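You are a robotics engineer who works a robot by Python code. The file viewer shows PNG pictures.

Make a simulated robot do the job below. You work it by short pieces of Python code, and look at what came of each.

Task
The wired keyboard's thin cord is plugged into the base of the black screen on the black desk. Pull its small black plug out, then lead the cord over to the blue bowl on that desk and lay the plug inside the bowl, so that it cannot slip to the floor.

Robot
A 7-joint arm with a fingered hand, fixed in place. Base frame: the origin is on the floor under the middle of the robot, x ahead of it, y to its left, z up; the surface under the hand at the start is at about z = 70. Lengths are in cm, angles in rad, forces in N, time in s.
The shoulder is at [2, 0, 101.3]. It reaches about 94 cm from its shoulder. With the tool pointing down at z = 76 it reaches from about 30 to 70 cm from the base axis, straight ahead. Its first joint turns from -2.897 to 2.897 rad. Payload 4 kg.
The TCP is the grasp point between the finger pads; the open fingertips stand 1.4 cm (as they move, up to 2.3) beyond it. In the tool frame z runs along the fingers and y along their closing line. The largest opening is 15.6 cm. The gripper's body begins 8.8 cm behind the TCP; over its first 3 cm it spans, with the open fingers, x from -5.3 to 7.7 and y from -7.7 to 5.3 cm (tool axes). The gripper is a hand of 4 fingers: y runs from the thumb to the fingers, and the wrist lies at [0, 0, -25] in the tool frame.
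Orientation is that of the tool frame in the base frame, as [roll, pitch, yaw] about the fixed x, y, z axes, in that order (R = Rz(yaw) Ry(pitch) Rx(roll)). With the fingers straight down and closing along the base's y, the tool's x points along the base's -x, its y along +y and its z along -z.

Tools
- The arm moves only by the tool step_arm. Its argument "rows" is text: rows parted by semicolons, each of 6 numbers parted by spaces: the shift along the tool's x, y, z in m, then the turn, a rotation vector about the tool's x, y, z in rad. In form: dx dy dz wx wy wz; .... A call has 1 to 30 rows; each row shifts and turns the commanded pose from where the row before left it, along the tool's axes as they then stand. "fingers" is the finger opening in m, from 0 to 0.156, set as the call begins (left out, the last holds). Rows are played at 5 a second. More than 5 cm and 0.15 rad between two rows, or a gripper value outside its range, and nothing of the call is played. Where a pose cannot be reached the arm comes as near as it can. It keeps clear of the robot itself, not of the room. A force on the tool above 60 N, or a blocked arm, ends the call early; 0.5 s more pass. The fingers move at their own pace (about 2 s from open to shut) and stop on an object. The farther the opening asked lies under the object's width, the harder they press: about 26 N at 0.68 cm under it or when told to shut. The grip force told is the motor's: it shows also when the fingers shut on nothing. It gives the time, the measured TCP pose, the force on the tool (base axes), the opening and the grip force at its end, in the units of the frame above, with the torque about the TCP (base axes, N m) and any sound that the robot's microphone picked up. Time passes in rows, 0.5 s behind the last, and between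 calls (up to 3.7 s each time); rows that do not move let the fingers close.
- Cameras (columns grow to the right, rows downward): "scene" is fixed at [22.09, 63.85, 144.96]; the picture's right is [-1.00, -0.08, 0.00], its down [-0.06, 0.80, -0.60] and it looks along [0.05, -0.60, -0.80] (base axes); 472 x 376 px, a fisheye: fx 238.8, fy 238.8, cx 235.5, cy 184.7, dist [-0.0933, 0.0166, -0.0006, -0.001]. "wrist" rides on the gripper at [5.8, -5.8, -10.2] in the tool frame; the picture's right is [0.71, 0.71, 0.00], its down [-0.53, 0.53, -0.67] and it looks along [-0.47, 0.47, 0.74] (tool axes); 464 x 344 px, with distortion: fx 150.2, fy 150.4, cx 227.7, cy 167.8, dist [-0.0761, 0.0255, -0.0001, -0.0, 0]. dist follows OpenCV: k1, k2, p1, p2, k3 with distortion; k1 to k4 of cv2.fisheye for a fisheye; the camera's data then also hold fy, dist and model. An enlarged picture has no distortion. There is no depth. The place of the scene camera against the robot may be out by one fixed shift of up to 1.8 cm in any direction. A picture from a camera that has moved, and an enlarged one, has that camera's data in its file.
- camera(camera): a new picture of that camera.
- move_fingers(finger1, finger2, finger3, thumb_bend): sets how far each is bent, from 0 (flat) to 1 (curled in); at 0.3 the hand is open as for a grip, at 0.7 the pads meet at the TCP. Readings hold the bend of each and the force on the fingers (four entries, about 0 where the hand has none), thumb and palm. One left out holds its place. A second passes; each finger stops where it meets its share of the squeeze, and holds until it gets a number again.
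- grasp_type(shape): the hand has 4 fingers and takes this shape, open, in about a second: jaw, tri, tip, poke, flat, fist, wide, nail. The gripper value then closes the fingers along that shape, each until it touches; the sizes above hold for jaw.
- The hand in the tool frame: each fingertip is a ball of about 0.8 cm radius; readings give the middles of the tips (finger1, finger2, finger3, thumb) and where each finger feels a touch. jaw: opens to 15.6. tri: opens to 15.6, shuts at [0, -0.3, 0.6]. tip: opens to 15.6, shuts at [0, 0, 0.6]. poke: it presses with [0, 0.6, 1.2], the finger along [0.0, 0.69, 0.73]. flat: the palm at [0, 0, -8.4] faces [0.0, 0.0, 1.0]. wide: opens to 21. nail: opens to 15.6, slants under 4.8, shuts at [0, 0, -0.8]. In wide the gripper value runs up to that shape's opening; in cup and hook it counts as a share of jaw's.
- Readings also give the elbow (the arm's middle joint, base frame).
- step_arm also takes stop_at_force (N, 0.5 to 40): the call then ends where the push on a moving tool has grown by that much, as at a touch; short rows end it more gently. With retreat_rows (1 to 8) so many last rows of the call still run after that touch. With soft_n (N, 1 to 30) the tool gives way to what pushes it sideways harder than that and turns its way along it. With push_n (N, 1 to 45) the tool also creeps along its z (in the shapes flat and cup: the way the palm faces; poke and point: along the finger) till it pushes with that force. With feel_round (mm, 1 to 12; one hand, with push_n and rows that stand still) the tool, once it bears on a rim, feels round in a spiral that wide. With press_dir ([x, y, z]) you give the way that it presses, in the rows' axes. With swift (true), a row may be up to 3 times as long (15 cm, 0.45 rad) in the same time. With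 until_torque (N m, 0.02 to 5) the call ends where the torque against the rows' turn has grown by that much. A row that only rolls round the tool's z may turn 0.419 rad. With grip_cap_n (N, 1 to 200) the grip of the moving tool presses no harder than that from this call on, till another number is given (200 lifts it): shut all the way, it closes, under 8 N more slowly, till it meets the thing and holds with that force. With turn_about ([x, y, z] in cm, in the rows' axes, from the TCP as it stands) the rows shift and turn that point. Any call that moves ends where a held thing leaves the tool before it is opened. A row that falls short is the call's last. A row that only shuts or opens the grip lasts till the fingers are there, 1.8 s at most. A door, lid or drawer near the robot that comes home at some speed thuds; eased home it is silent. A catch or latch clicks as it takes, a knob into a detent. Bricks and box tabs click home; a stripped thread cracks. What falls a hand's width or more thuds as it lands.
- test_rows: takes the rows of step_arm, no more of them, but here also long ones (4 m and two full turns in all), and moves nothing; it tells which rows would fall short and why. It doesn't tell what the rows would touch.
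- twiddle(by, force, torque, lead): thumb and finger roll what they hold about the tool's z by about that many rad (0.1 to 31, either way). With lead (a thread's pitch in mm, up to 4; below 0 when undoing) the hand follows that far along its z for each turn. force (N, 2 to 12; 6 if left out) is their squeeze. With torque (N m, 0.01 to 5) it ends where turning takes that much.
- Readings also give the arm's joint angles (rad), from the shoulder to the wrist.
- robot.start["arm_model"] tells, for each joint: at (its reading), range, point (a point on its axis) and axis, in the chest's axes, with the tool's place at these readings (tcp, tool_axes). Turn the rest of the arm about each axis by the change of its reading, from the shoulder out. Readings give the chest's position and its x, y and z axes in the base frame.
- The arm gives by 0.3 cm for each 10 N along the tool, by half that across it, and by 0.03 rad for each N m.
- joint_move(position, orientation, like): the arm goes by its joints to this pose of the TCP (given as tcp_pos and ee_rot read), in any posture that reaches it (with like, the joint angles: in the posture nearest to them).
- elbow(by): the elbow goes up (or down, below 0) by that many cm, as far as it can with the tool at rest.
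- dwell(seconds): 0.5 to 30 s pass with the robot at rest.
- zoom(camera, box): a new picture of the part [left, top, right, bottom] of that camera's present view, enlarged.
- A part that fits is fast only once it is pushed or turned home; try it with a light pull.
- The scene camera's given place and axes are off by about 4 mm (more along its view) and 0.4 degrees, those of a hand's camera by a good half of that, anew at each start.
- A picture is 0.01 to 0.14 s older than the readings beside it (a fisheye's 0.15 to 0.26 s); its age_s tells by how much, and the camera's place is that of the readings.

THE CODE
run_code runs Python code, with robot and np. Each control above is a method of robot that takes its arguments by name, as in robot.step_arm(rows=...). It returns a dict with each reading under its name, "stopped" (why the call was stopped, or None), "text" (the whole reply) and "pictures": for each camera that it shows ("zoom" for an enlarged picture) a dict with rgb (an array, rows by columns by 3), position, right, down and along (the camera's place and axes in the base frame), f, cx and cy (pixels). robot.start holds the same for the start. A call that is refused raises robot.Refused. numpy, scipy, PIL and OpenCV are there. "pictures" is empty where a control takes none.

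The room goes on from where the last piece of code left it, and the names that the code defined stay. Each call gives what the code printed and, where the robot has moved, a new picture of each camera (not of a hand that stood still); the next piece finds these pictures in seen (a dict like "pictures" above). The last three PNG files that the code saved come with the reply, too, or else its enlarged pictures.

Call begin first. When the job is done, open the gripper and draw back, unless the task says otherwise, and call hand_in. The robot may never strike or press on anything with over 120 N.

Request:
begin()

```text
The code runs in /workdir/runs/start0.
time_s: 0.0
tcp_pos: [37.71, -30.26, 99.94]
ee_rot: [3.14, 0.0, 3.141]
force: [-0.5, -0.1, -0.2]
moment: [-0.02, 0.04, -0.03]
opening: 15.57
finger_force: 0.1
shape: jaw
bend: [0.3, 0.3, 0.3, 0.3]
finger forces: [0.1, 0.0, 0.0, 0.0, 0.0, 0.0]
fingertips: [[8.66, 0.0, 0.6], [-0.09, 8.57, 0.57], [-8.6, -0.08, 0.65], [0.04, -8.59, 0.57]]
joint angles: [1.672, 0.506, 1.276, 1.648, 2.648, -1.361, 1.248]
elbow: [3.49, -17.17, 129.24]
chest position: [0.07, -0.01, 101.3]
chest axes: [[1.0, 0.0, 0.0], [0.0, 1.0, 0.0], [0.0, 0.0, 1.0]]
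at 0 s; pictures: scene, wrist
```

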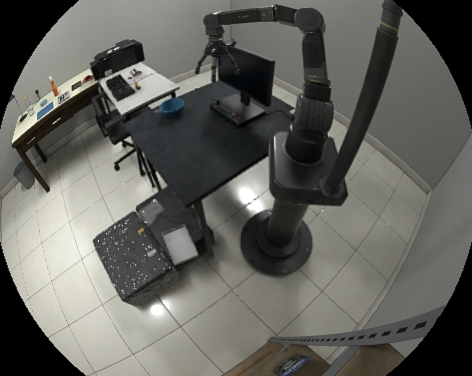

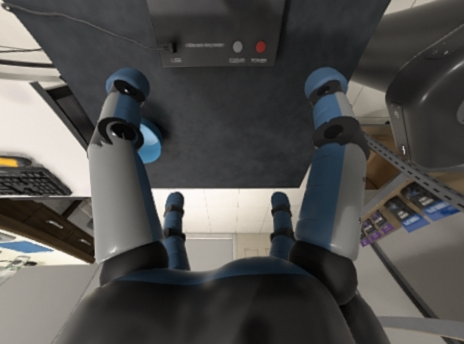

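```python
from PIL import Image
print(robot.start.keys())
for k,v in robot.start['pictures'].items():
    print(k,{a:b for a,b in v.items() if a!='rgb'})
print(robot.start['arm_model'])
z=robot.zoom(camera='scene',box=[90,30,310,200]); Image.fromarray(z['pictures']['zoom']['rgb']).save('a.png')
print({a:b for a,b in z['pictures']['zoom'].items() if a!='rgb'}, z['pictures']['zoom']['rgb'].shape)
z=robot.zoom(camera='wrist',box=[120,0,300,100]); Image.fromarray(z['pictures']['zoom']['rgb']).save('b.png')
print({a:b for a,b in z['pictures']['zoom'].items() if a!='rgb'})
z=robot.zoom(camera='wrist',box=[0,0,200,200]); Image.fromarray(z['pictures']['zoom']['rgb']).save('c.png')
```

```text
dict_keys(['stopped', 'text', 'time_s', 'tcp_pos', 'ee_rot', 'force', 'moment', 'opening', 'finger_force', 'shape', 'bend', 'finger forces', 'fingertips', 'joint angles', 'elbow', 'chest position', 'chest axes', 'pictures', 'arm_model'])
scene {'position': array([ 22.09,  63.85, 144.96]), 'right': array([-0.9967, -0.0809,  0.    ]), 'down': array([-0.0646,  0.7966, -0.6011]), 'along': array([ 0.0486, -0.5991, -0.7992]), 'f': 238.8, 'cx': 235.5, 'cy': 184.7, 'fy': 238.8, 'dist': array([-0.0933,  0.0166, -0.0006, -0.001 ]), 'model': 'fisheye', 'age_s': 0.212}
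wrist {'position': array([ 31.88, -36.04, 110.16]), 'right': array([-7.059e-01,  7.083e-01, -5.000e-04]), 'down': array([0.5268, 0.5253, 0.6683]), 'along': array([ 0.4737,  0.4714, -0.744 ]), 'f': 150.2, 'cx': 227.7, 'cy': 167.8, 'fy': 150.4, 'dist': array([-0.0761,  0.0255, -0.0001, -0.    ,  0.    ]), 'model': 'radial', 'age_s': 0.024}
{'at': [1.67168, 0.50667, 1.27601, 1.64829, 2.64679, -1.36066, 1.24756], 'range': [[-2.86234, 2.86234], [-1.46608, 2.05949], [-2.56563, 2.56563], [0.03491, 2.56563], [-2.86234, 2.86234], [-2.00713, 0.95993], [-3.00197, 3.00197]], 'point': [[2.0, 0.0, -16.47], [2.0, 0.0, 0.0], [1.52, -4.72, 8.54], [3.86, -17.03, 27.95], [14.76, -22.55, 28.73], [37.73, -30.24, 23.57], [37.73, -30.25, 16.57]], 'axis': [[0.0, 0.0, -1.0], [0.9949, -0.1008, 0.0], [-0.0489, -0.4829, 0.8743], [0.3734, 0.803, 0.4644], [0.9274, -0.3108, -0.2083], [-0.3178, -0.9482, 0.0], [0.0002, -0.0001, -1.0]], 'slides': [False, False, False, False, False, False, False], 'tcp': [37.74, -30.25, -1.47], 'tool_axes': [[-1.0, 0.0002, -0.0002], [0.0002, 1.0, -0.0001], [0.0002, -0.0001, -1.0]]}
{'position': array([ 22.09,  63.85, 144.96]), 'right': array([-0.9967, -0.0809,  0.    ]), 'down': array([-0.0646,  0.7966, -0.6011]), 'along': array([ 0.0486, -0.5991, -0.7992]), 'f': 340.5, 'cx': 332.7, 'cy': 399.7, 'age_s': 0.212} (472, 472, 3)
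{'position': array([ 31.88, -36.04, 110.16]), 'right': array([-7.059e-01,  7.083e-01, -5.000e-04]), 'down': array([0.5268, 0.5253, 0.6683]), 'along': array([ 0.4737,  0.4714, -0.744 ]), 'f': 365.9, 'cx': 277.5, 'cy': 473.8, 'age_s': 0.024}
at 0 s; pictures: a.png, b.png, c.png
```

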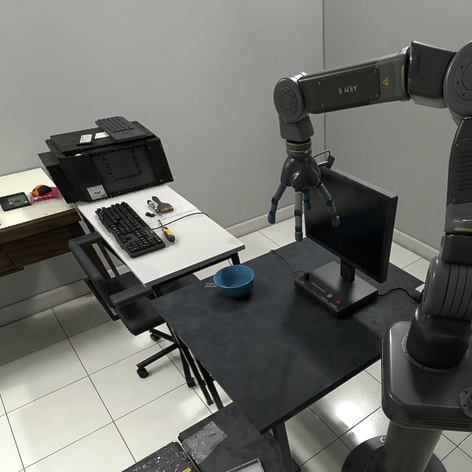

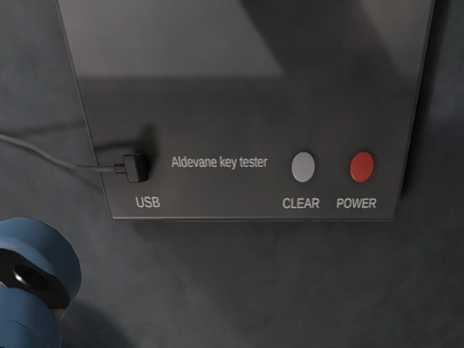

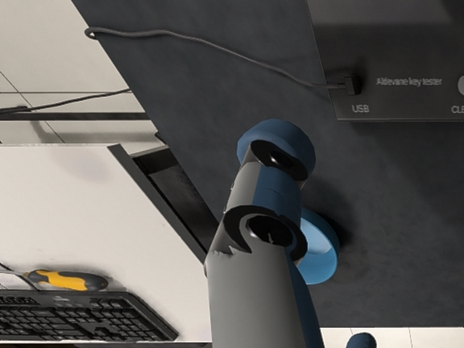

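```python
import cv2
from scipy.spatial.transform import Rotation as Rot
def zoom(cam,box,name,gamma=1.0,scale=2):
    z=robot.zoom(camera=cam,box=box)['pictures']['zoom']
    im=z['rgb'].astype(float)/255
    im=(im**gamma*255).astype(np.uint8)
    im=cv2.resize(im,None,fx=scale,fy=scale,interpolation=cv2.INTER_CUBIC)
    Image.fromarray(im).save(name)
    z=dict(z); z['scale']=scale
    return z
def ray(p,u,v):
    s=p.get('scale',1)
    u=(u+0.5)/s-0.5; v=(v+0.5)/s-0.5
    if 'dist' in p:
        K=np.array([[p['f'],0,p['cx']],[0,p['fy'],p['cy']],[0,0,1]])
        pt=np.array([[[u,v]]],float)
        if p['model']=='fisheye': q=cv2.fisheye.undistortPoints(pt,K,np.array(p['dist']))
        else: q=cv2.undistortPointsIter(pt,K,np.array(p['dist']),None,None,(3,100,1e-9))
        x,y=q[0,0]
    else:
        x=(u-p['cx'])/p['f']; y=(v-p['cy'])/p['f']
    d=p['right']*x+p['down']*y+p['along']
    return np.array(p['position']),d/np.linalg.norm(d)
def onz(p,u,v,z):
    o,d=ray(p,u,v); return o+d*(z-o[2])/d[2]
def tri(*rays):
    A=np.zeros((3,3));b=np.zeros(3)
    for o,d in rays:
        M=np.eye(3)-np.outer(d,d);A+=M;b+=M@o
    x=np.linalg.solve(A,b)
    return x,[round(float(np.linalg.norm((np.eye(3)-np.outer(d,d))@(x-o))),2) for o,d in rays]
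def proj(p,X):
    X=np.array(X,float)-p['position']
    c=np.array([X@p['right'],X@p['down'],X@p['along']])
    s=p.get('scale',1)
    if 'dist' in p:
        K=np.array([[p['f'],0,p['cx']],[0,p['fy'],p['cy']],[0,0,1]])
        if p['model']=='fisheye': q=cv2.fisheye.projectPoints(c.reshape(1,1,3),np.zeros(3),np.zeros(3),K,np.array(p['dist']))[0]
        else: q=cv2.projectPoints(c.reshape(1,1,3),np.zeros(3),np.zeros(3),K,np.array(p['dist']))[0]
        u,v=q[0,0]
    else:
        u=p['cx']+p['f']*c[0]/c[2]; v=p['cy']+p['f']*c[1]/c[2]
    return np.array([(u+0.5)*s-0.5,(v+0.5)*s-0.5])
s1=zoom('scene',[195,70,255,130],'a.png',0.6)
w1=zoom('wrist',[135,15,205,75],'b.png',0.7)
s2=zoom('scene',[95,55,205,145],'c.png',0.7)
```

```text
at 0 s; pictures: a.png, b.png, c.png
```

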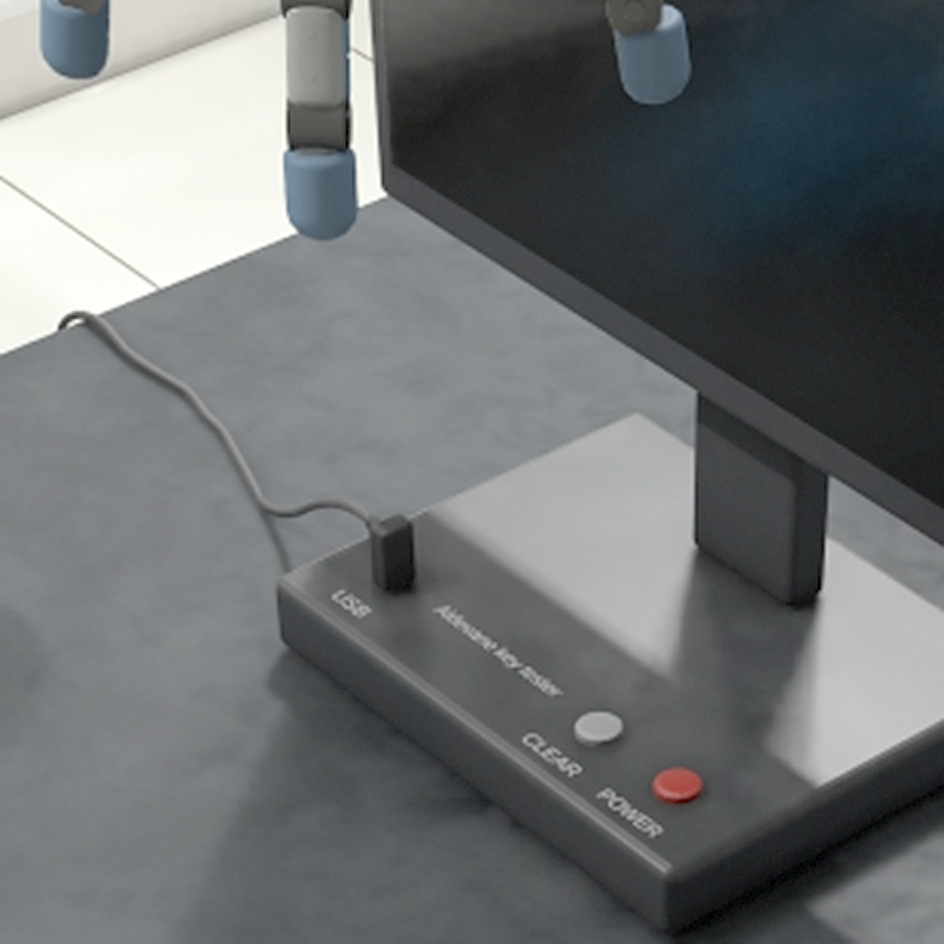

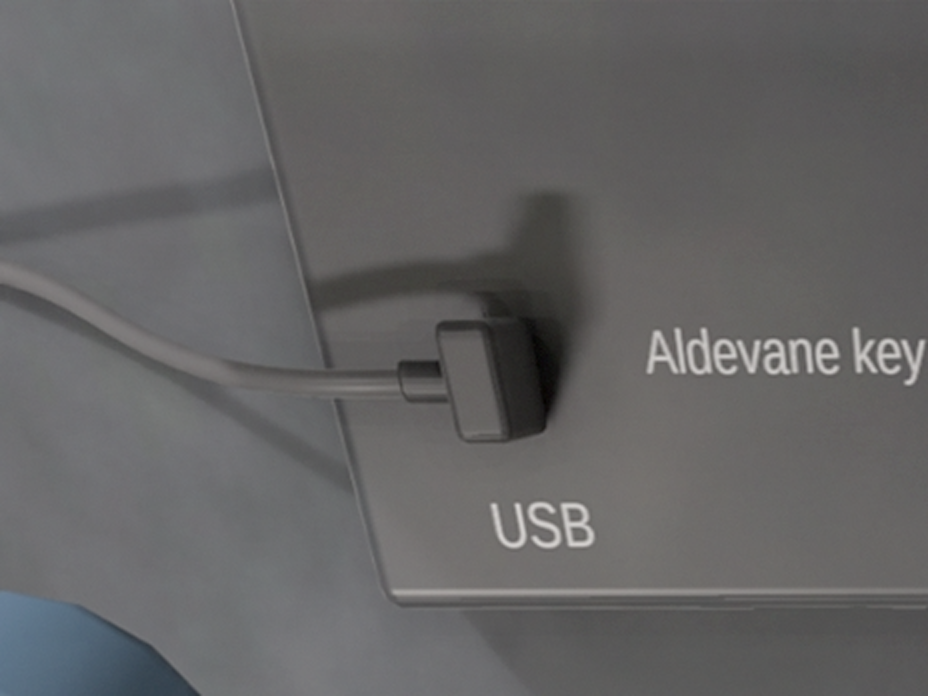

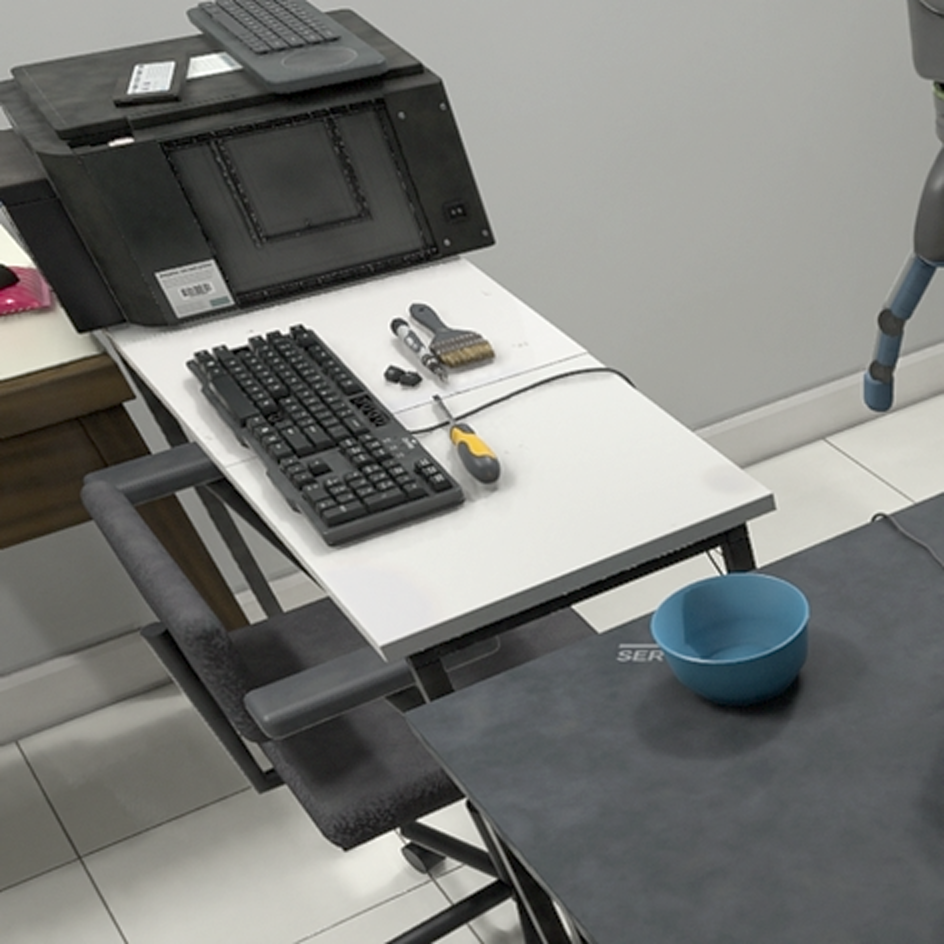

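```python
w2=zoom('wrist',[120,0,300,100],'b.png',0.7)
print('plug top',tri(ray(s1,392,522),ray(w1,468,380)))
print('corner L',tri(ray(s1,279,580),ray(w1,392,592)))
print('power',tri(ray(s1,677,783),ray(w2,723,332)))
print('clear',tri(ray(s1,598,725),ray(w2,605,331)))
print('corner R',tri(ray(s1,668,874),ray(w2,786,436)))
for z in (70,):
    print('cord edge',onz(s1,75,316,z))
    print('base bottom',onz(s1,668,932,z),onz(s1,283,645,z))
    print('desk corner',onz(s2,406,712,z),onz(s2,940,497,z))
for z in (75,76,77,78):
    print('rim',z,[onz(s2,u,v,z).round(1) for u,v in [(651,625),(809,608),(740,574),(720,662)]])
s3=zoom('scene',[200,30,300,130],'a.png',0.6)
w3=zoom('wrist',[0,0,120,120],'c.png',0.7)
```

```text
plug top (array([ 40.04860326, -42.64161698,  76.11554081]), [0.14, 0.14])
corner L (array([ 44.672704  , -42.60530035,  73.31254136]), [0.06, 0.06])
power (array([ 28.03430202, -30.69211176,  73.5029412 ]), [0.16, 0.16])
clear (array([ 31.23610676, -33.91508696,  73.54456596]), [0.13, 0.13])
corner R (array([ 28.07484464, -26.03835957,  73.00787492]), [0.21, 0.21])
cord edge [ 58.00812418 -67.13085132  70.        ]
base bottom [ 27.86528851 -26.49088672  70.        ] [ 44.81803775 -43.02876785  70.        ]
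desk corner [ 94.18660266 -30.87889998  70.        ] [ 52.11995818 -71.20972311  70.        ]
rim 75 [array([ 72.5, -38.5,  75. ]), array([ 58.9, -42.3,  75. ]), array([ 66.6, -47.2,  75. ]), array([ 64.9, -33.6,  75. ])]
rim 76 [array([ 71.8, -37. ,  76. ]), array([ 58.4, -40.7,  76. ]), array([ 65.9, -45.6,  76. ]), array([ 64.2, -32.2,  76. ])]
rim 77 [array([ 71. , -35.6,  77. ]), array([ 57.9, -39.2,  77. ]), array([ 65.3, -44. ,  77. ]), array([ 63.6, -30.8,  77. ])]
rim 78 [array([ 70.3, -34.1,  78. ]), array([ 57.3, -37.7,  78. ]), array([ 64.6, -42.4,  78. ]), array([ 63. , -29.4,  78. ])]
at 0 s; pictures: b.png, a.png, c.png
```

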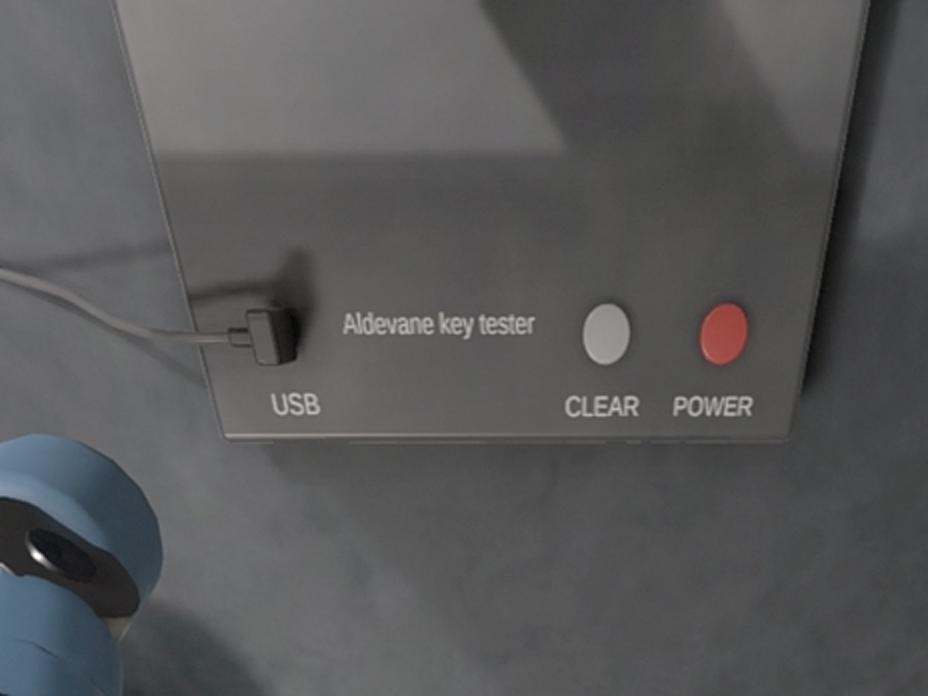

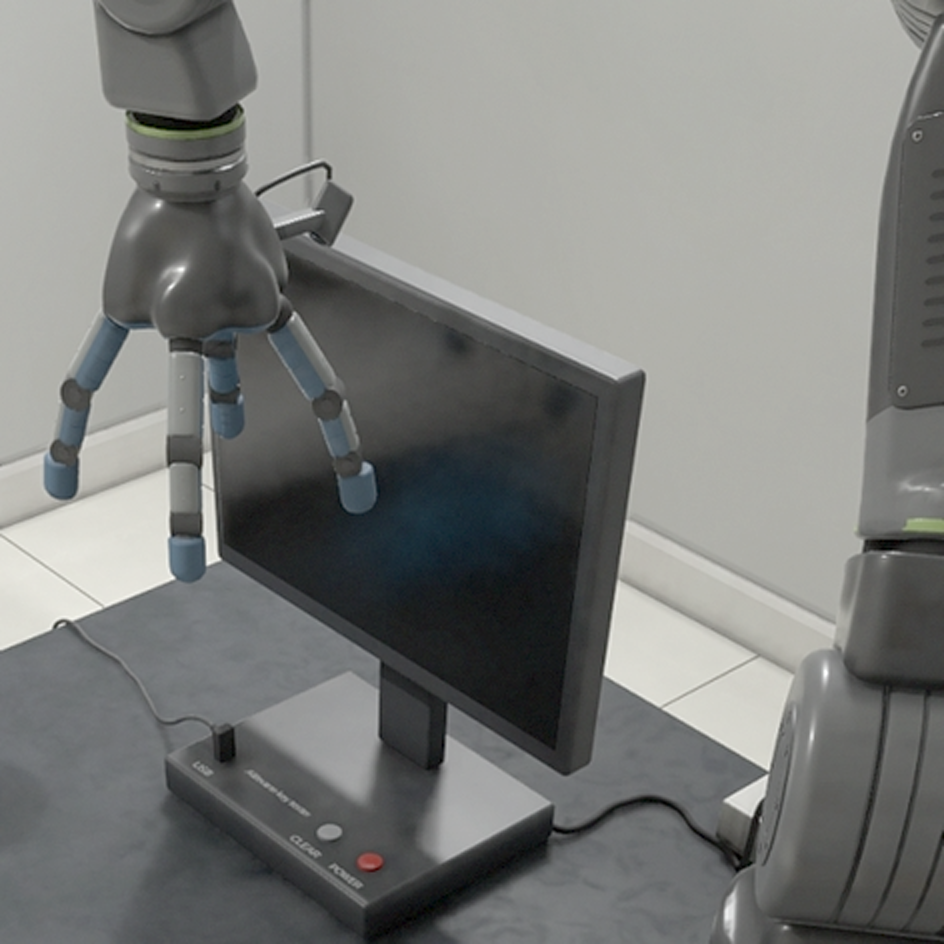

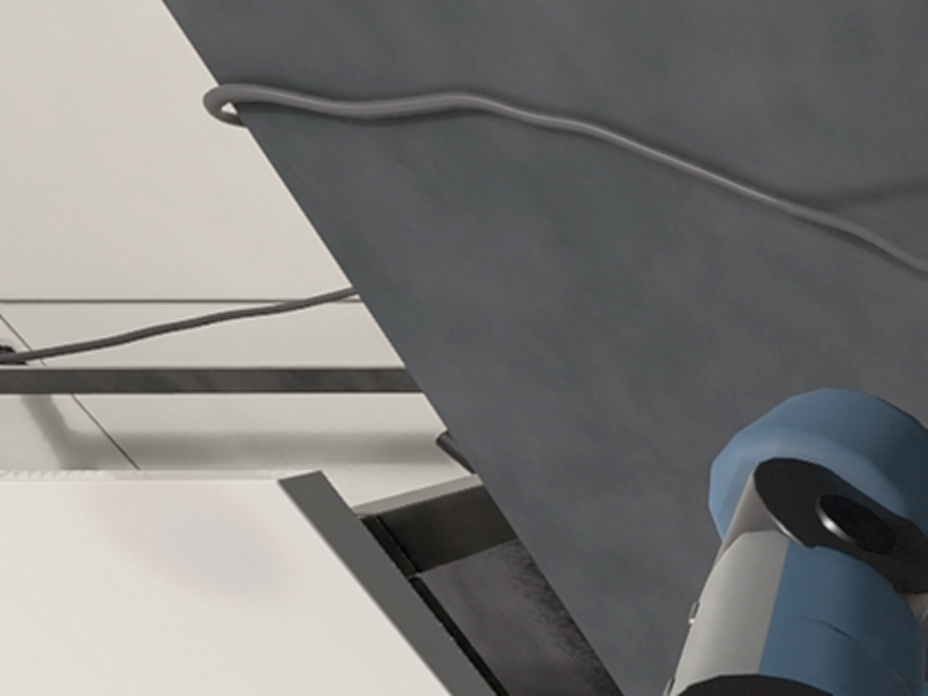

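```python
U=np.array([1,-1,0])/2**.5; N=np.array([1,1,0])/2**.5
def un(X): return np.array([X@U,X@N,X[2]]).round(2)
def onplane(p,u,v,nrm,c):
    o,d=ray(p,u,v); return o+d*(c-o@nrm)/(d@nrm)
print('plug',un(np.array([40.05,-42.64,76.1])))
for nm,(a,b) in dict(neckL=(695,543),neckR=(790,604),neckB=(820,595),backL=(637,414),frontL=(279,580),frontR=(668,874)).items():
    print(nm,un(onz(s1,a,b,73.2)))
print('backR',un(onz(s3,553,805,73.2)))
for n in (-8,-9,-10,-11,-12):
    print(n,[un(onplane(s3,a,b,N,n)) for a,b in [(221,560),(563,774),(615,381)]])
for (a,b) in [(437,322),(484,320),(503,440),(459,441)]:
    print(un(onz(w1,a,b,76.1)))
print('cord',un(tri(ray(s1,75,316),ray(w3,225,92))[0]))
```

```text
plug [58.47 -1.83 76.1 ]
neckL [ 52.96 -12.98  73.2 ]
neckR [ 47.39 -13.1   73.2 ]
neckB [ 47.07 -14.42  73.2 ]
backL [ 61.63 -17.3   73.2 ]
frontL [61.79  1.35 73.2 ]
frontR [37.97  1.42 73.2 ]
backR [ 37.95 -17.25  73.2 ]
-8 [array([65.8 , -8.  , 84.07]), array([29.42, -8.  , 84.33]), array([ 29.28,  -8.  , 108.15])]
-9 [array([67.19, -9.  , 83.19]), array([30.28, -9.  , 83.45]), array([ 30.14,  -9.  , 107.62])]
-10 [array([ 68.57, -10.  ,  82.3 ]), array([ 31.14, -10.  ,  82.57]), array([ 30.99, -10.  , 107.08])]
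-11 [array([ 69.96, -11.  ,  81.42]), array([ 32.  , -11.  ,  81.69]), array([ 31.85, -11.  , 106.55])]
-12 [array([ 71.35, -12.  ,  80.53]), array([ 32.85, -12.  ,  80.81]), array([ 32.7 , -12.  , 106.01])]
[58.89 -2.46 76.1 ]
[58.11 -2.49 76.1 ]
[58.2  -0.96 76.1 ]
[58.95 -0.94 76.1 ]
cord [88.03 -6.33 70.12]
at 0 s; pictures: none, as the robot has not moved
```

```python
last=robot.start
def Rof(r): return Rot.from_euler('xyz',r['ee_rot']).as_matrix()
def rows_to(p0,R0,p1,R1,step=2.0,rstep=0.1):
    p0=np.array(p0,float);p1=np.array(p1,float)
    rv=Rot.from_matrix(R0.T@R1).as_rotvec()
    n=int(max(1,np.ceil(np.linalg.norm(p1-p0)/step),np.ceil(np.linalg.norm(rv)/rstep)))
    rows=[];R=R0.copy()
    for i in range(n):
        d=R.T@(p1-p0)/n/100
        rows.append(list(d)+list(rv/n))
        R=R@Rot.from_rotvec(rv/n).as_matrix()
    return rows
def fmt(rows): return '; '.join(' '.join('%.5f'%x for x in r) for r in rows)
def show(r):
    print('t',r['time_s'],'pos',r['tcp_pos'],'un',un(np.array(r['tcp_pos'])),'rot',r['ee_rot'],'F',r['force'],'M',r['moment'],'open',r['opening'],'gf',r['finger_force'],'stop',r['stopped'])
    print('   q',r['joint angles'],'elbow',un(np.array(r['elbow'])),'ff',r['finger forces'])
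    for l in r['text'].split('\n'):
        if any(k in l.lower() for k in ('sound','touch','heard','short','click','thud')): print('   !',l)
def go(p=None,R=None,step=2.0,rstep=0.1,**kw):
    global last
    p0=np.array(last['tcp_pos']);R0=Rof(last)
    if p is None:p=p0
    if R is None:R=R0
    rows=rows_to(p0,R0,p,R,step,rstep)
    for i in range(0,len(rows),30):
        last=robot.step_arm(rows=fmt(rows[i:i+30]),**kw)
        if last['stopped']: break
    show(last); return last
def P(u,n,z): return U*u+N*n+np.array([0,0,z])
def Rdown(xdir):
    x=np.array(xdir,float);x/=np.linalg.norm(x);z=np.array([0,0,-1.]);return np.column_stack([x,np.cross(z,x),z])
RG=Rdown(U)
print(un(onplane(s3,350,198,U,48)))
print(robot.test_rows(rows=fmt(rows_to(last['tcp_pos'],Rof(last),P(52,8,100),RG)))['text'])
go(P(52,8,100),RG)
last=robot.elbow(by=8); show(last); print(last['text'])
```

```text
[ 48.    -5.54 112.39]
every row is in reach
fingertips at the last pose, as now bent (base frame): [[48.5, -37.2, 99.3], [36.4, -37.2, 99.3], [36.4, -25.0, 99.3], [48.5, -25.0, 99.3]]
t 5.4 pos [42.56, -31.09, 99.79] un [52.08  8.11 99.79] rot [3.14, 0.002, -0.785] F [0.0, -0.3, -0.1] M [0.01, 0.01, 0.0] open 15.57 gf 0.0 stop None
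   q [1.539, 0.958, 1.588, 1.468, 2.18, -1.648, -0.829] elbow [ 23.3  -14.28 120.33] ff [0.0, 0.1, 0.1, 0.0, 0.1, 0.0]
t 6.9 pos [42.57, -31.1, 99.79] un [52.09  8.11 99.79] rot [3.14, 0.002, -0.785] F [-0.5, -0.2, -1.0] M [-0.02, 0.01, 0.02] open 15.57 gf 0.1 stop None
   q [1.41, 0.574, 1.087, 1.468, 2.632, -1.407, -1.091] elbow [ 19.11  -7.23 127.93] ff [0.0, 0.0, 0.0, 0.0, 0.1, 0.1]
time_s: 6.9
tcp_pos: [42.57, -31.1, 99.79]
ee_rot: [3.14, 0.002, -0.785]
force: [-0.5, -0.2, -1.0]
moment: [-0.02, 0.01, 0.02]
opening: 15.57
finger_force: 0.1
shape: jaw
bend: [0.3, 0.3, 0.3, 0.3]
finger forces: [0.0, 0.0, 0.0, 0.0, 0.1, 0.1]
fingertips: [[8.66, 0.0, 0.6], [-0.09, 8.57, 0.57], [-8.6, -0.08, 0.65], [0.04, -8.59, 0.57]]
joint angles: [1.41, 0.574, 1.087, 1.468, 2.632, -1.407, -1.091]
elbow: [8.4, -18.62, 127.93]
chest position: [0.07, -0.01, 101.3]
chest axes: [[1.0, 0.0, 0.0], [0.0, 1.0, 0.0], [0.0, 0.0, 1.0]]
at 7 s; pictures: scene, wrist
```

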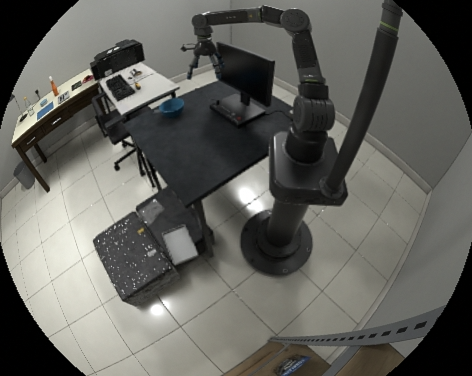

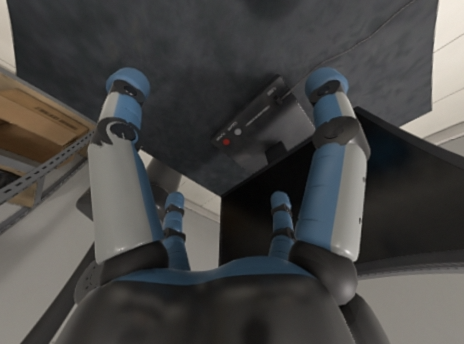

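```python
last=robot.elbow(by=8); show(last)
last=robot.grasp_type(shape='tip'); show(last); print(last['fingertips'],last['bend'])
last=robot.step_arm(rows='0 0 0 0 0 0;0 0 0 0 0 0;0 0 0 0 0 0;0 0 0 0 0 0;0 0 0 0 0 0',fingers=0.04); show(last); print(last['fingertips'],last['bend'])
s4=zoom('scene',[160,0,340,140],'a.png',0.7)
```

```text
t 8.2 pos [42.55, -31.11, 99.78] un [52.09  8.09 99.78] rot [3.14, 0.002, -0.785] F [-0.4, 0.7, 0.2] M [-0.03, 0.01, 0.01] open 15.57 gf 0.0 stop None
   q [1.218, 0.45, 0.763, 1.468, 2.827, -1.351, -1.222] elbow [ 17.77  -3.09 129.48] ff [0.1, 0.0, 0.0, 0.1, 0.0, 0.0]
t 9.1 pos [42.56, -31.1, 99.78] un [52.09  8.1  99.78] rot [3.14, 0.002, -0.785] F [-0.9, 0.0, -0.1] M [0.02, 0.01, 0.02] open 15.58 gf 0.1 stop None
   q [1.218, 0.45, 0.763, 1.468, 2.827, -1.351, -1.222] elbow [ 17.77  -3.09 129.48] ff [0.0, 0.1, 0.0, 0.1, 0.0, 0.1]
[[10.99, 0.02, -0.82], [-0.09, 8.57, 0.57], [-10.98, 0.03, -0.78], [0.04, -8.59, 0.57]] [0.09, 0.3, 0.09, 0.21]
t 12.2 pos [42.56, -31.1, 99.78] un [52.09  8.1  99.78] rot [3.14, 0.002, -0.785] F [-0.3, 0.3, 0.6] M [0.02, 0.02, 0.02] open 4.06 gf 0.0 stop None
   q [1.218, 0.45, 0.763, 1.468, 2.827, -1.351, -1.222] elbow [ 17.77  -3.09 129.48] ff [0.0, 0.0, 0.1, 0.0, 0.0, 0.1]
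[[11.18, -0.06, -0.94], [0.01, 2.71, 0.62], [-11.23, 0.03, -0.87], [0.0, -2.81, 0.62]] [0.06, 0.6, 0.06, 0.59]
at 12 s; pictures: scene, wrist, a.png
```

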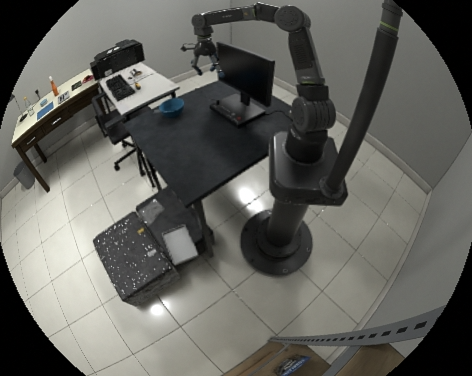

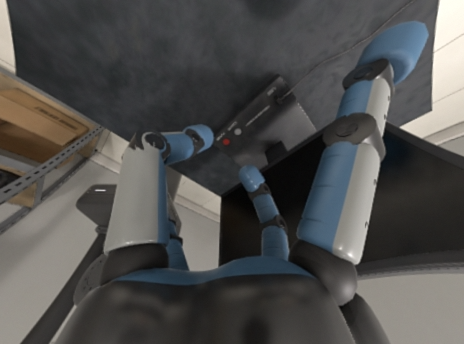

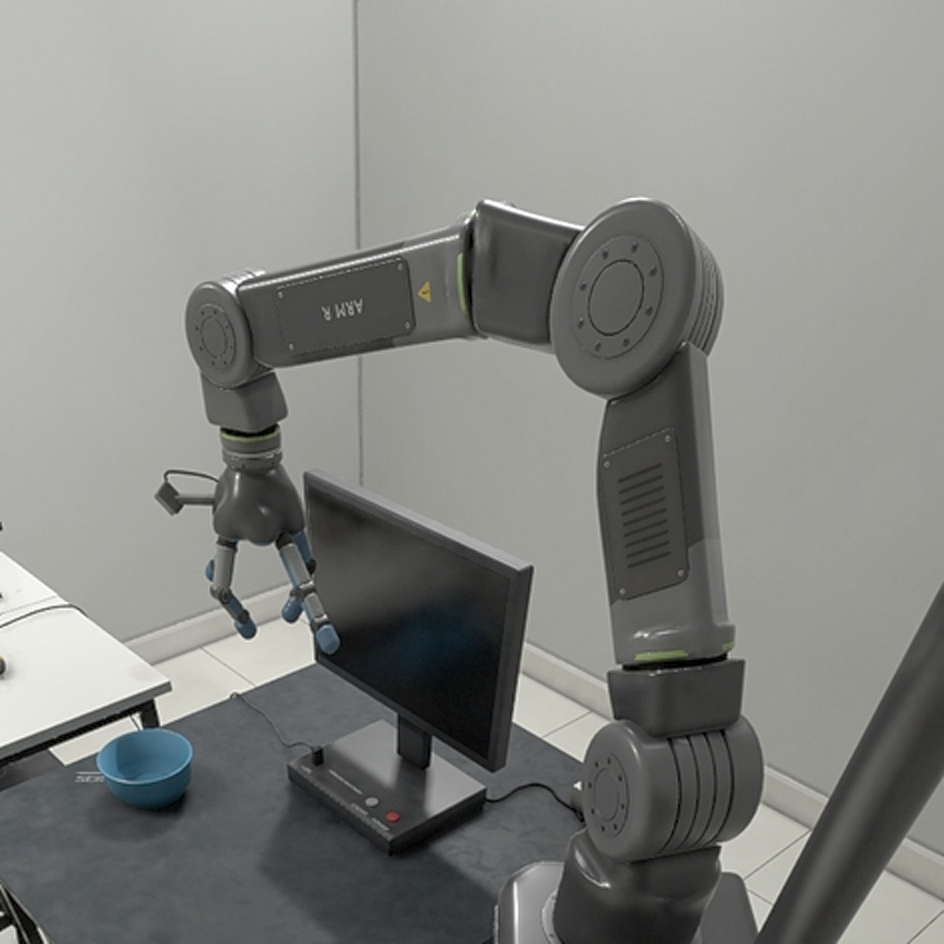

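```python
am=robot.start['arm_model']
def fk(q):
    T=np.eye(4);pts=[]
    for i in range(7):
        p=np.array(am['point'][i]);a=np.array(am['axis'][i]);a=a/np.linalg.norm(a)
        pts.append((T@np.r_[p,1])[:3])
        R=Rot.from_rotvec(a*(q[i]-am['at'][i])).as_matrix()
        M=np.eye(4);M[:3,:3]=R;M[:3,3]=p-R@p
        T=T@M
    tcp=(T@np.r_[am['tcp'],1])[:3]+[0,0,101.3]
    return tcp,T[:3,:3]@np.array(am['tool_axes']).T,[p+[0,0,101.3] for p in pts]
print(fk(last['joint angles'])[0])
go(P(68,16,96),RG)
w4=zoom('wrist',[132,0,332,150],'a.png',0.7)
w5=zoom('wrist',[264,0,464,150],'b.png',0.7)
```

```text
[ 42.50755806 -31.06472695  99.84224527]
t 15.0 pos [57.89, -36.12, 96.38] un [66.48 15.39 96.38] rot [-3.138, -0.005, -0.785] F [0.5, 0.7, -0.9] M [0.02, -0.04, -0.01] open 4.07 gf 0.0 stop None
   q [0.675, 1.176, 0.775, 0.258, 2.423, -1.77, -1.276] elbow [ 32.02   7.3  111.68] ff [0.0, 0.1, 0.0, 0.0, 0.0, 0.0]
   ! out of reach, approached as far as the arm can: row 10 (row 10: the arm is stretched; short by 1.7 cm and 0.0 rad)
at 15 s; pictures: scene, wrist, a.png, b.png
```

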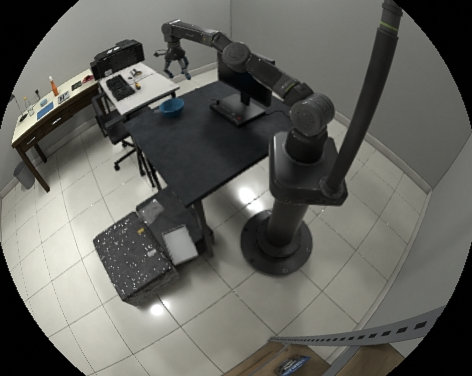

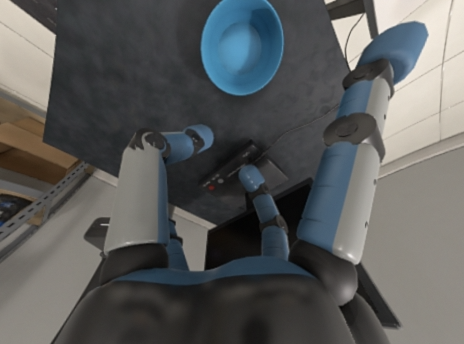

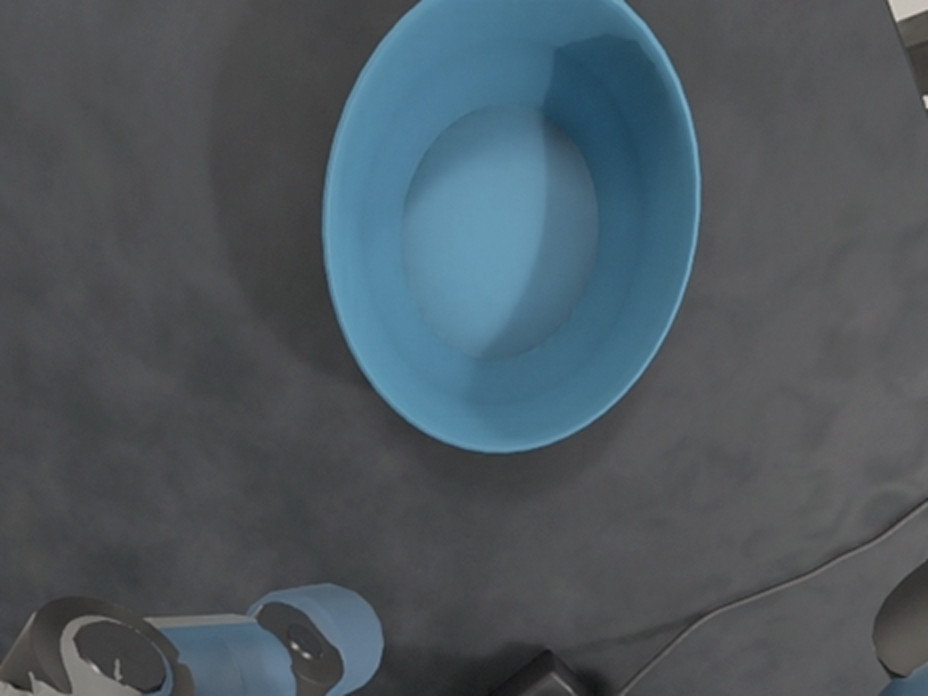

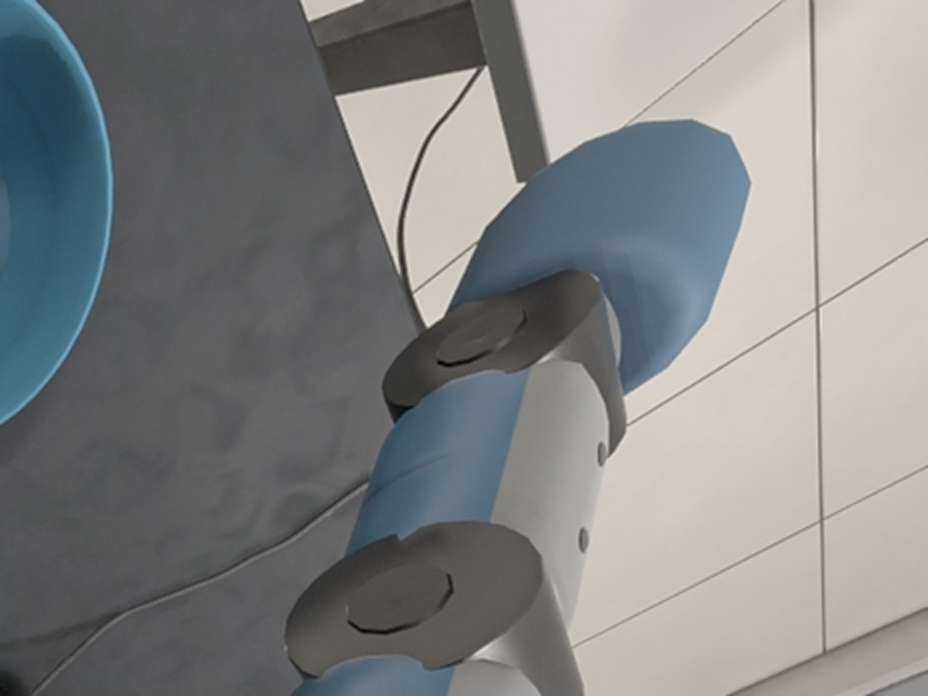

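```python
from scipy.optimize import least_squares
wr=[(421,2),(376,50),(342,120),(324,220),(334,300),(370,385),(430,437),(500,452),(570,436),(640,375),(688,275),(700,190),(688,110),(655,35),(624,2)]
sr=[(651,627),(665,601),(700,581),(742,573),(785,583),(809,607),(800,632),(770,652),(722,663),(680,658),(658,644)]
def res(x):
    r=[]
    for p,pts in ((w4,wr),(s2,sr)):
        for a,b in pts:
            X=onz(p,a,b,x[2]); r.append(np.hypot(X[0]-x[0],X[1]-x[1])-x[3])
    return r
f=least_squares(res,[65,-38,76.5,7.5]);print(f.x,np.round(f.fun,2),un(f.x[:3]))
for z in (70.3,70.6,71):
    pts=np.array([onz(w4,a,b,z) for a,b in [(402,230),(430,145),(510,104),(575,140),(598,220),(570,310),(490,359),(430,325)]])
    g=least_squares(lambda x:np.hypot(pts[:,0]-x[0],pts[:,1]-x[1])-x[2],[65,-38,4]);print(z,g.x)
print(tri(ray(w4,548,652),ray(w1,392,592)))
go(P(58.5,8,90),RG)
```

```text
[ 64.52705718 -38.27083599  76.42473912   6.75732613] [-0.3  -0.28 -0.29 -0.21 -0.16  0.09  0.17  0.14  0.22  0.12  0.01 -0.03
 -0.13 -0.14 -0.2   0.4   0.23  0.11  0.12 -0.31 -0.13 -0.12 -0.11  0.09
  0.32  0.39] [72.69 18.57 76.42]
70.3 [ 64.34812767 -38.36433628   4.22229088]
70.6 [ 64.36159567 -38.34507078   4.18744392]
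71 [ 64.379553   -38.31938345   4.14098129]
(array([ 45.13069157, -42.53469002,  72.12506842]), [0.28, 0.28])
t 17.1 pos [46.74, -35.75, 90.11] un [58.33  7.77 90.11] rot [3.136, -0.001, -0.783] F [-0.1, -0.4, -0.2] M [0.01, 0.0, 0.01] open 4.07 gf 0.0 stop None
   q [1.211, 0.801, 0.88, 1.33, 2.522, -1.29, -1.101] elbow [ 25.52  -6.55 122.16] ff [0.1, 0.0, 0.1, 0.1, 0.0, 0.1]
at 17 s; pictures: scene, wrist
```

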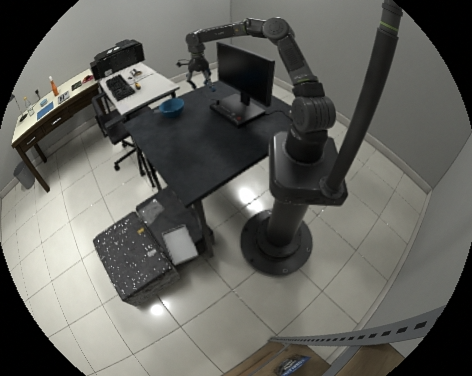

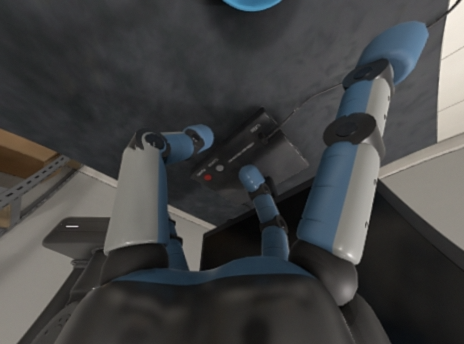

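```python
def clear(q):
    t,R,pts=fk(q)
    lo=np.array([31,-13.2,82.4]);hi=np.array([69,-10.1,107.2])
    out=[]
    for a,b in ((pts[3],pts[4]),(pts[4],pts[5]),(pts[5],t-R[:,2]*9)):
        X=np.array([un(a+(b-a)*s) for s in np.linspace(0,1,30)])
        out.append(round(float(np.linalg.norm(np.maximum(np.maximum(lo-X,X-hi),0),axis=1).min()),1))
    return out
print(clear(last['joint angles']))
last=robot.elbow(by=6); show(last); print(clear(last['joint angles']))
go(P(58.5,4,82),RG); print(clear(last['joint angles']))
last=robot.elbow(by=6); show(last); print(clear(last['joint angles']))
s5=zoom('scene',[175,20,285,130],'a.png',0.7)
w6=zoom('wrist',[190,80,310,200],'b.png',0.6)
```

```text
[15.8, 16.4, 17.9]
t 18.5 pos [46.73, -35.75, 90.06] un [58.32  7.76 90.06] rot [3.136, 0.0, -0.783] F [0.1, -0.1, 0.1] M [-0.01, 0.02, 0.0] open 4.07 gf 0.1 stop None
   q [0.96, 0.67, 0.442, 1.328, 2.848, -1.206, -1.283] elbow [ 24.3   -0.8  124.61] ff [0.0, 0.0, 0.1, 0.0, 0.1, 0.0]
[20.0, 19.2, 18.0]
t 20.1 pos [44.31, -38.46, 81.93] un [58.53  4.14 81.93] rot [-3.135, 0.003, -0.786] F [0.7, -0.2, -0.2] M [-0.01, 0.01, 0.0] open 4.07 gf 0.1 stop None
   q [1.201, 0.85, 0.71, 1.405, 2.569, -1.101, -1.187] elbow [ 26.71  -6.98 120.3 ] ff [0.0, 0.0, 0.1, 0.1, 0.0, 0.0]
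[12.3, 11.1, 14.1]
t 21.3 pos [44.32, -38.43, 81.92] un [58.51  4.16 81.92] rot [-3.135, 0.002, -0.786] F [0.3, -0.2, -0.5] M [0.02, -0.02, -0.02] open 4.07 gf 0.0 stop None
   q [1.04, 0.771, 0.447, 1.407, 2.793, -1.044, -1.314] elbow [ 26.38  -3.51 122.39] ff [0.0, 0.1, 0.0, 0.0, 0.0, 0.0]
[15.0, 12.8, 14.1]
at 21 s; pictures: scene, wrist, a.png, b.png
```

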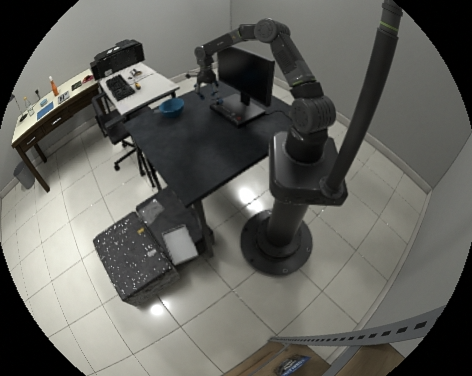

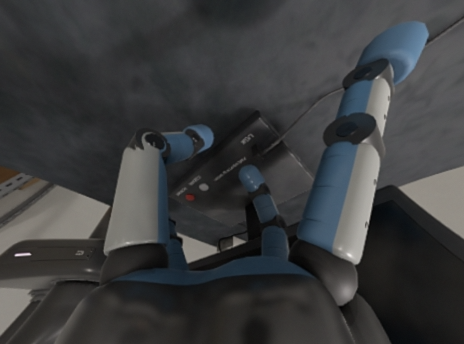

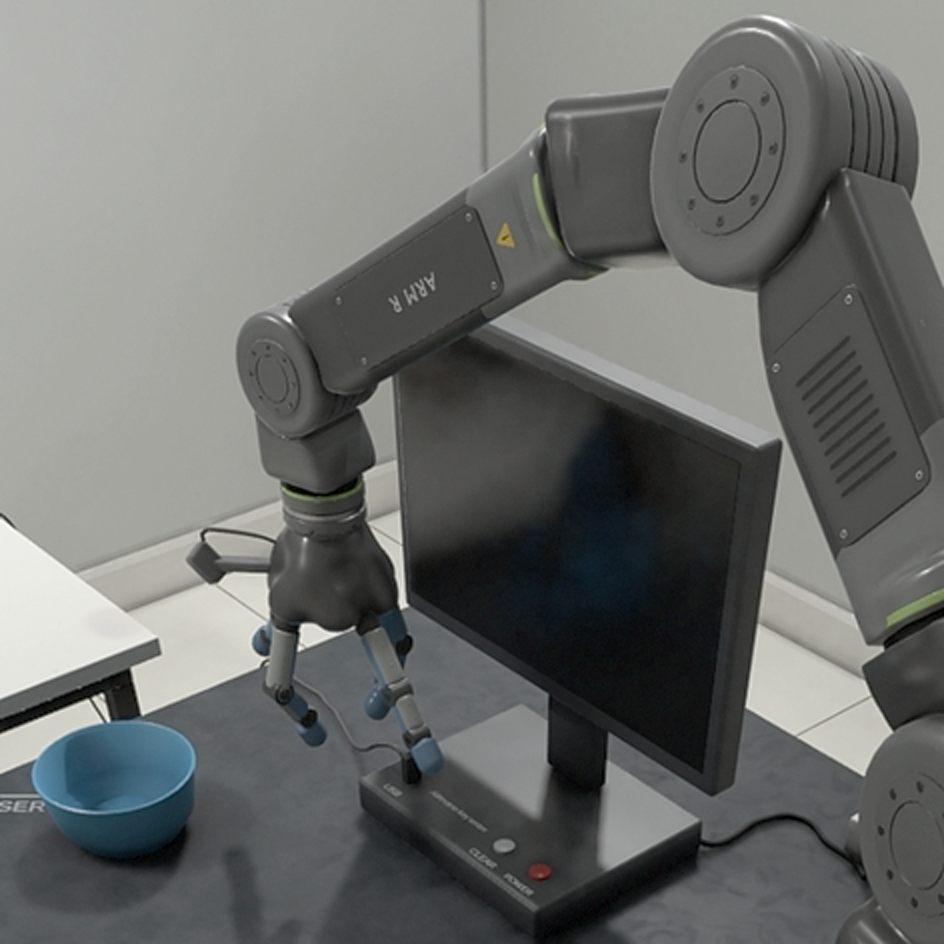

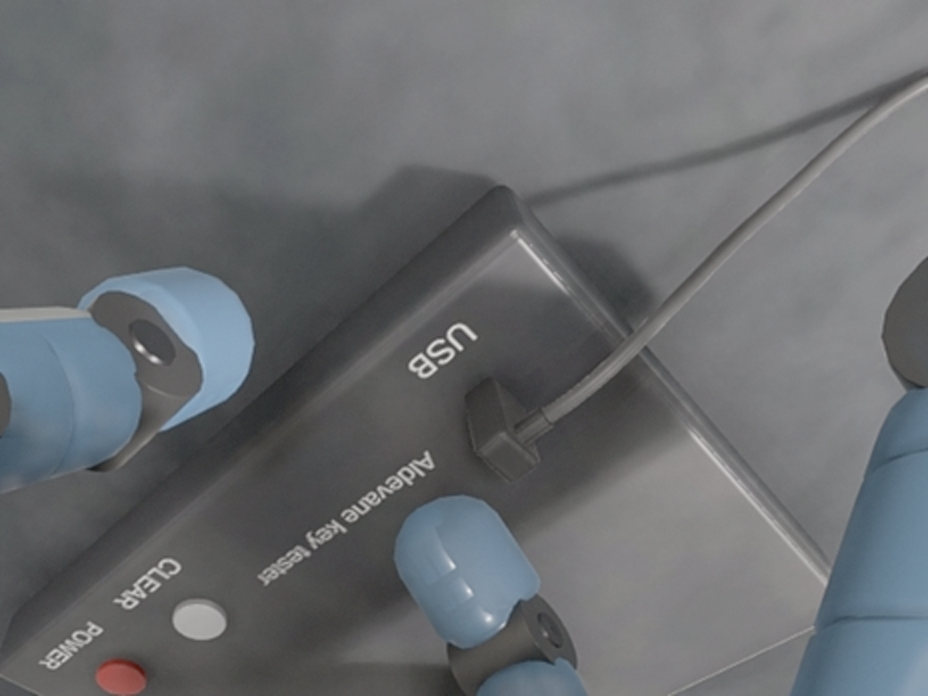

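```python
X,e=tri(ray(w1,471,381),ray(w6,509,456));print(un(X),e)
X,e=tri(ray(s1,392,522),ray(w6,509,456));print(un(X),e)
X,e=tri(ray(w2,723,332),ray(w6,121,676));print('power',un(X),e)
X,e=tri(ray(w2,605,331),ray(w6,200,618));print('clear',un(X),e)
X,e=tri(ray(w1,397,591),ray(w6,515,232));print('corner',un(X),e)
t=np.array(last['tcp_pos']);R=Rof(last)
for ft in last['fingertips']: print(proj(s5,t+R@np.array(ft)).round(),proj(w6,t+R@np.array(ft)).round())
for nm,(a,b) in dict(knuck=(283,694),root=(285,630),dip=(308,716),tip=(314,735),k2=(403,642),tip2=(377,706)).items():
    print(nm,(R.T@(onplane(s5,a,b,U,t@U)-t)).round(1))
```

```text
[58.42 -1.71 76.39] [0.04, 0.04]
[58.3  -1.87 76.14] [0.0, 0.0]
power [41.71 -1.78 73.92] [0.01, 0.01]
clear [46.16 -1.79 73.93] [0.01, 0.01]
corner [61.46  1.45 73.78] [0.04, 0.04]
[267. 650.] [1278. -208.]
[375. 712.] [449. 526.]
[432. 768.] [-37. 780.]
[319. 736.] [205. 326.]
knuck [-0.  -5.6 -4.1]
root [-0.  -4.7 -8.8]
dip [-0.  -3.6 -1.4]
tip [-0.  -3.3  0.4]
k2 [-0.   6.1 -4.2]
tip2 [0.  3.1 0.2]
at 21 s; pictures: none, as the robot has not moved
```

```python
w7=zoom('wrist',[340,150,460,270],'b.png',0.6)
for X in (P(68.6,-10.1,82.3),P(68.6,-13,82.3),P(68.6,-10.1,90)): print(proj(w7,X).round())
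```

```text
[458. 200.]
[481. 271.]
[1074.  733.]
at 21 s; pictures: b.png
```

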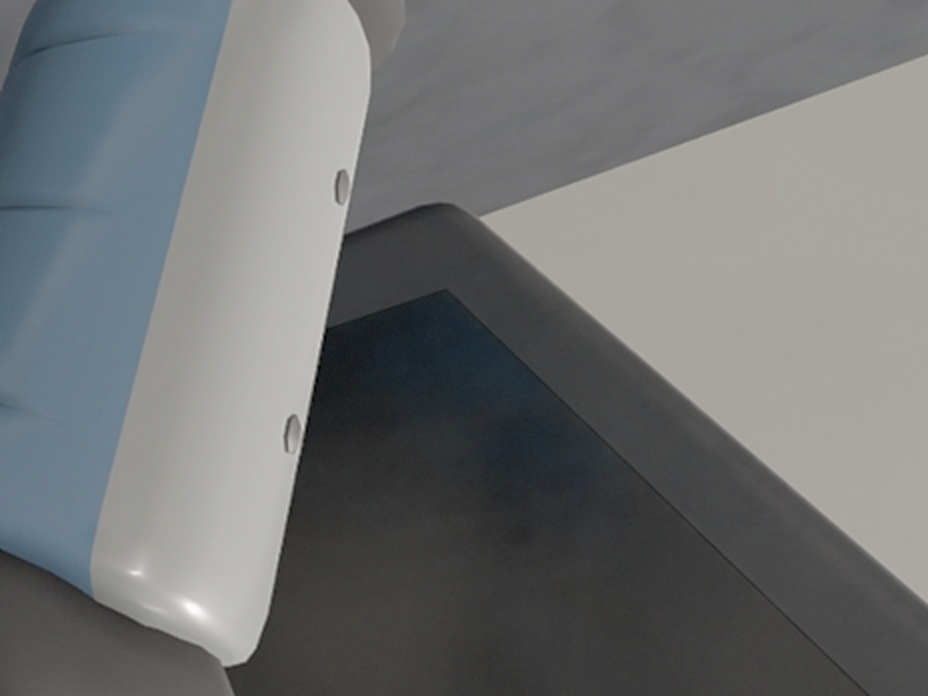

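```python
go(P(58.4,1.0,79),RG,step=1.5,fingers=0.034); print(clear(last['joint angles']))
last=robot.elbow(by=4); show(last); print(clear(last['joint angles']))
go(P(58.4,-1.75,78.8),RG,step=0.5,stop_at_force=4); print(clear(last['joint angles']))
s6=zoom('scene',[185,30,285,130],'a.png',0.7)
w8=zoom('wrist',[180,90,290,200],'b.png',0.6)
```

```text
t 22.5 pos [41.93, -40.62, 79.15] un [58.37  0.93 79.15] rot [3.141, -0.003, -0.784] F [0.5, 0.1, -0.2] M [0.02, -0.02, -0.02] open 3.45 gf 0.0 stop None
   q [1.187, 0.848, 0.59, 1.431, 2.628, -1.014, -1.269] elbow [ 26.76  -6.82 120.63] ff [0.1, 0.0, 0.0, 0.0, 0.0, 0.0]
[11.1, 8.6, 11.1]
t 23.4 pos [41.93, -40.65, 79.16] un [58.39  0.91 79.16] rot [3.141, -0.003, -0.786] F [0.2, 0.6, 0.2] M [-0.03, -0.03, 0.01] open 3.47 gf 0.0 stop None
   q [1.133, 0.824, 0.503, 1.431, 2.705, -0.993, -1.314] elbow [ 26.84  -5.85 120.8 ] ff [0.1, 0.0, 0.1, 0.0, 0.0, 0.0]
[11.8, 9.1, 11.0]
t 25.2 pos [40.14, -42.62, 78.66] un [58.52 -1.75 78.66] rot [3.135, 0.002, -0.784] F [0.2, 0.3, 0.3] M [-0.01, -0.04, -0.02] open 3.47 gf 0.1 stop None
   q [1.269, 0.883, 0.654, 1.421, 2.555, -1.037, -1.274] elbow [ 26.45  -9.11 119.5 ] ff [0.0, 0.0, 0.0, 0.1, 0.0, 0.1]
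[9.5, 6.1, 8.3]
at 25 s; pictures: scene, wrist, a.png, b.png
```

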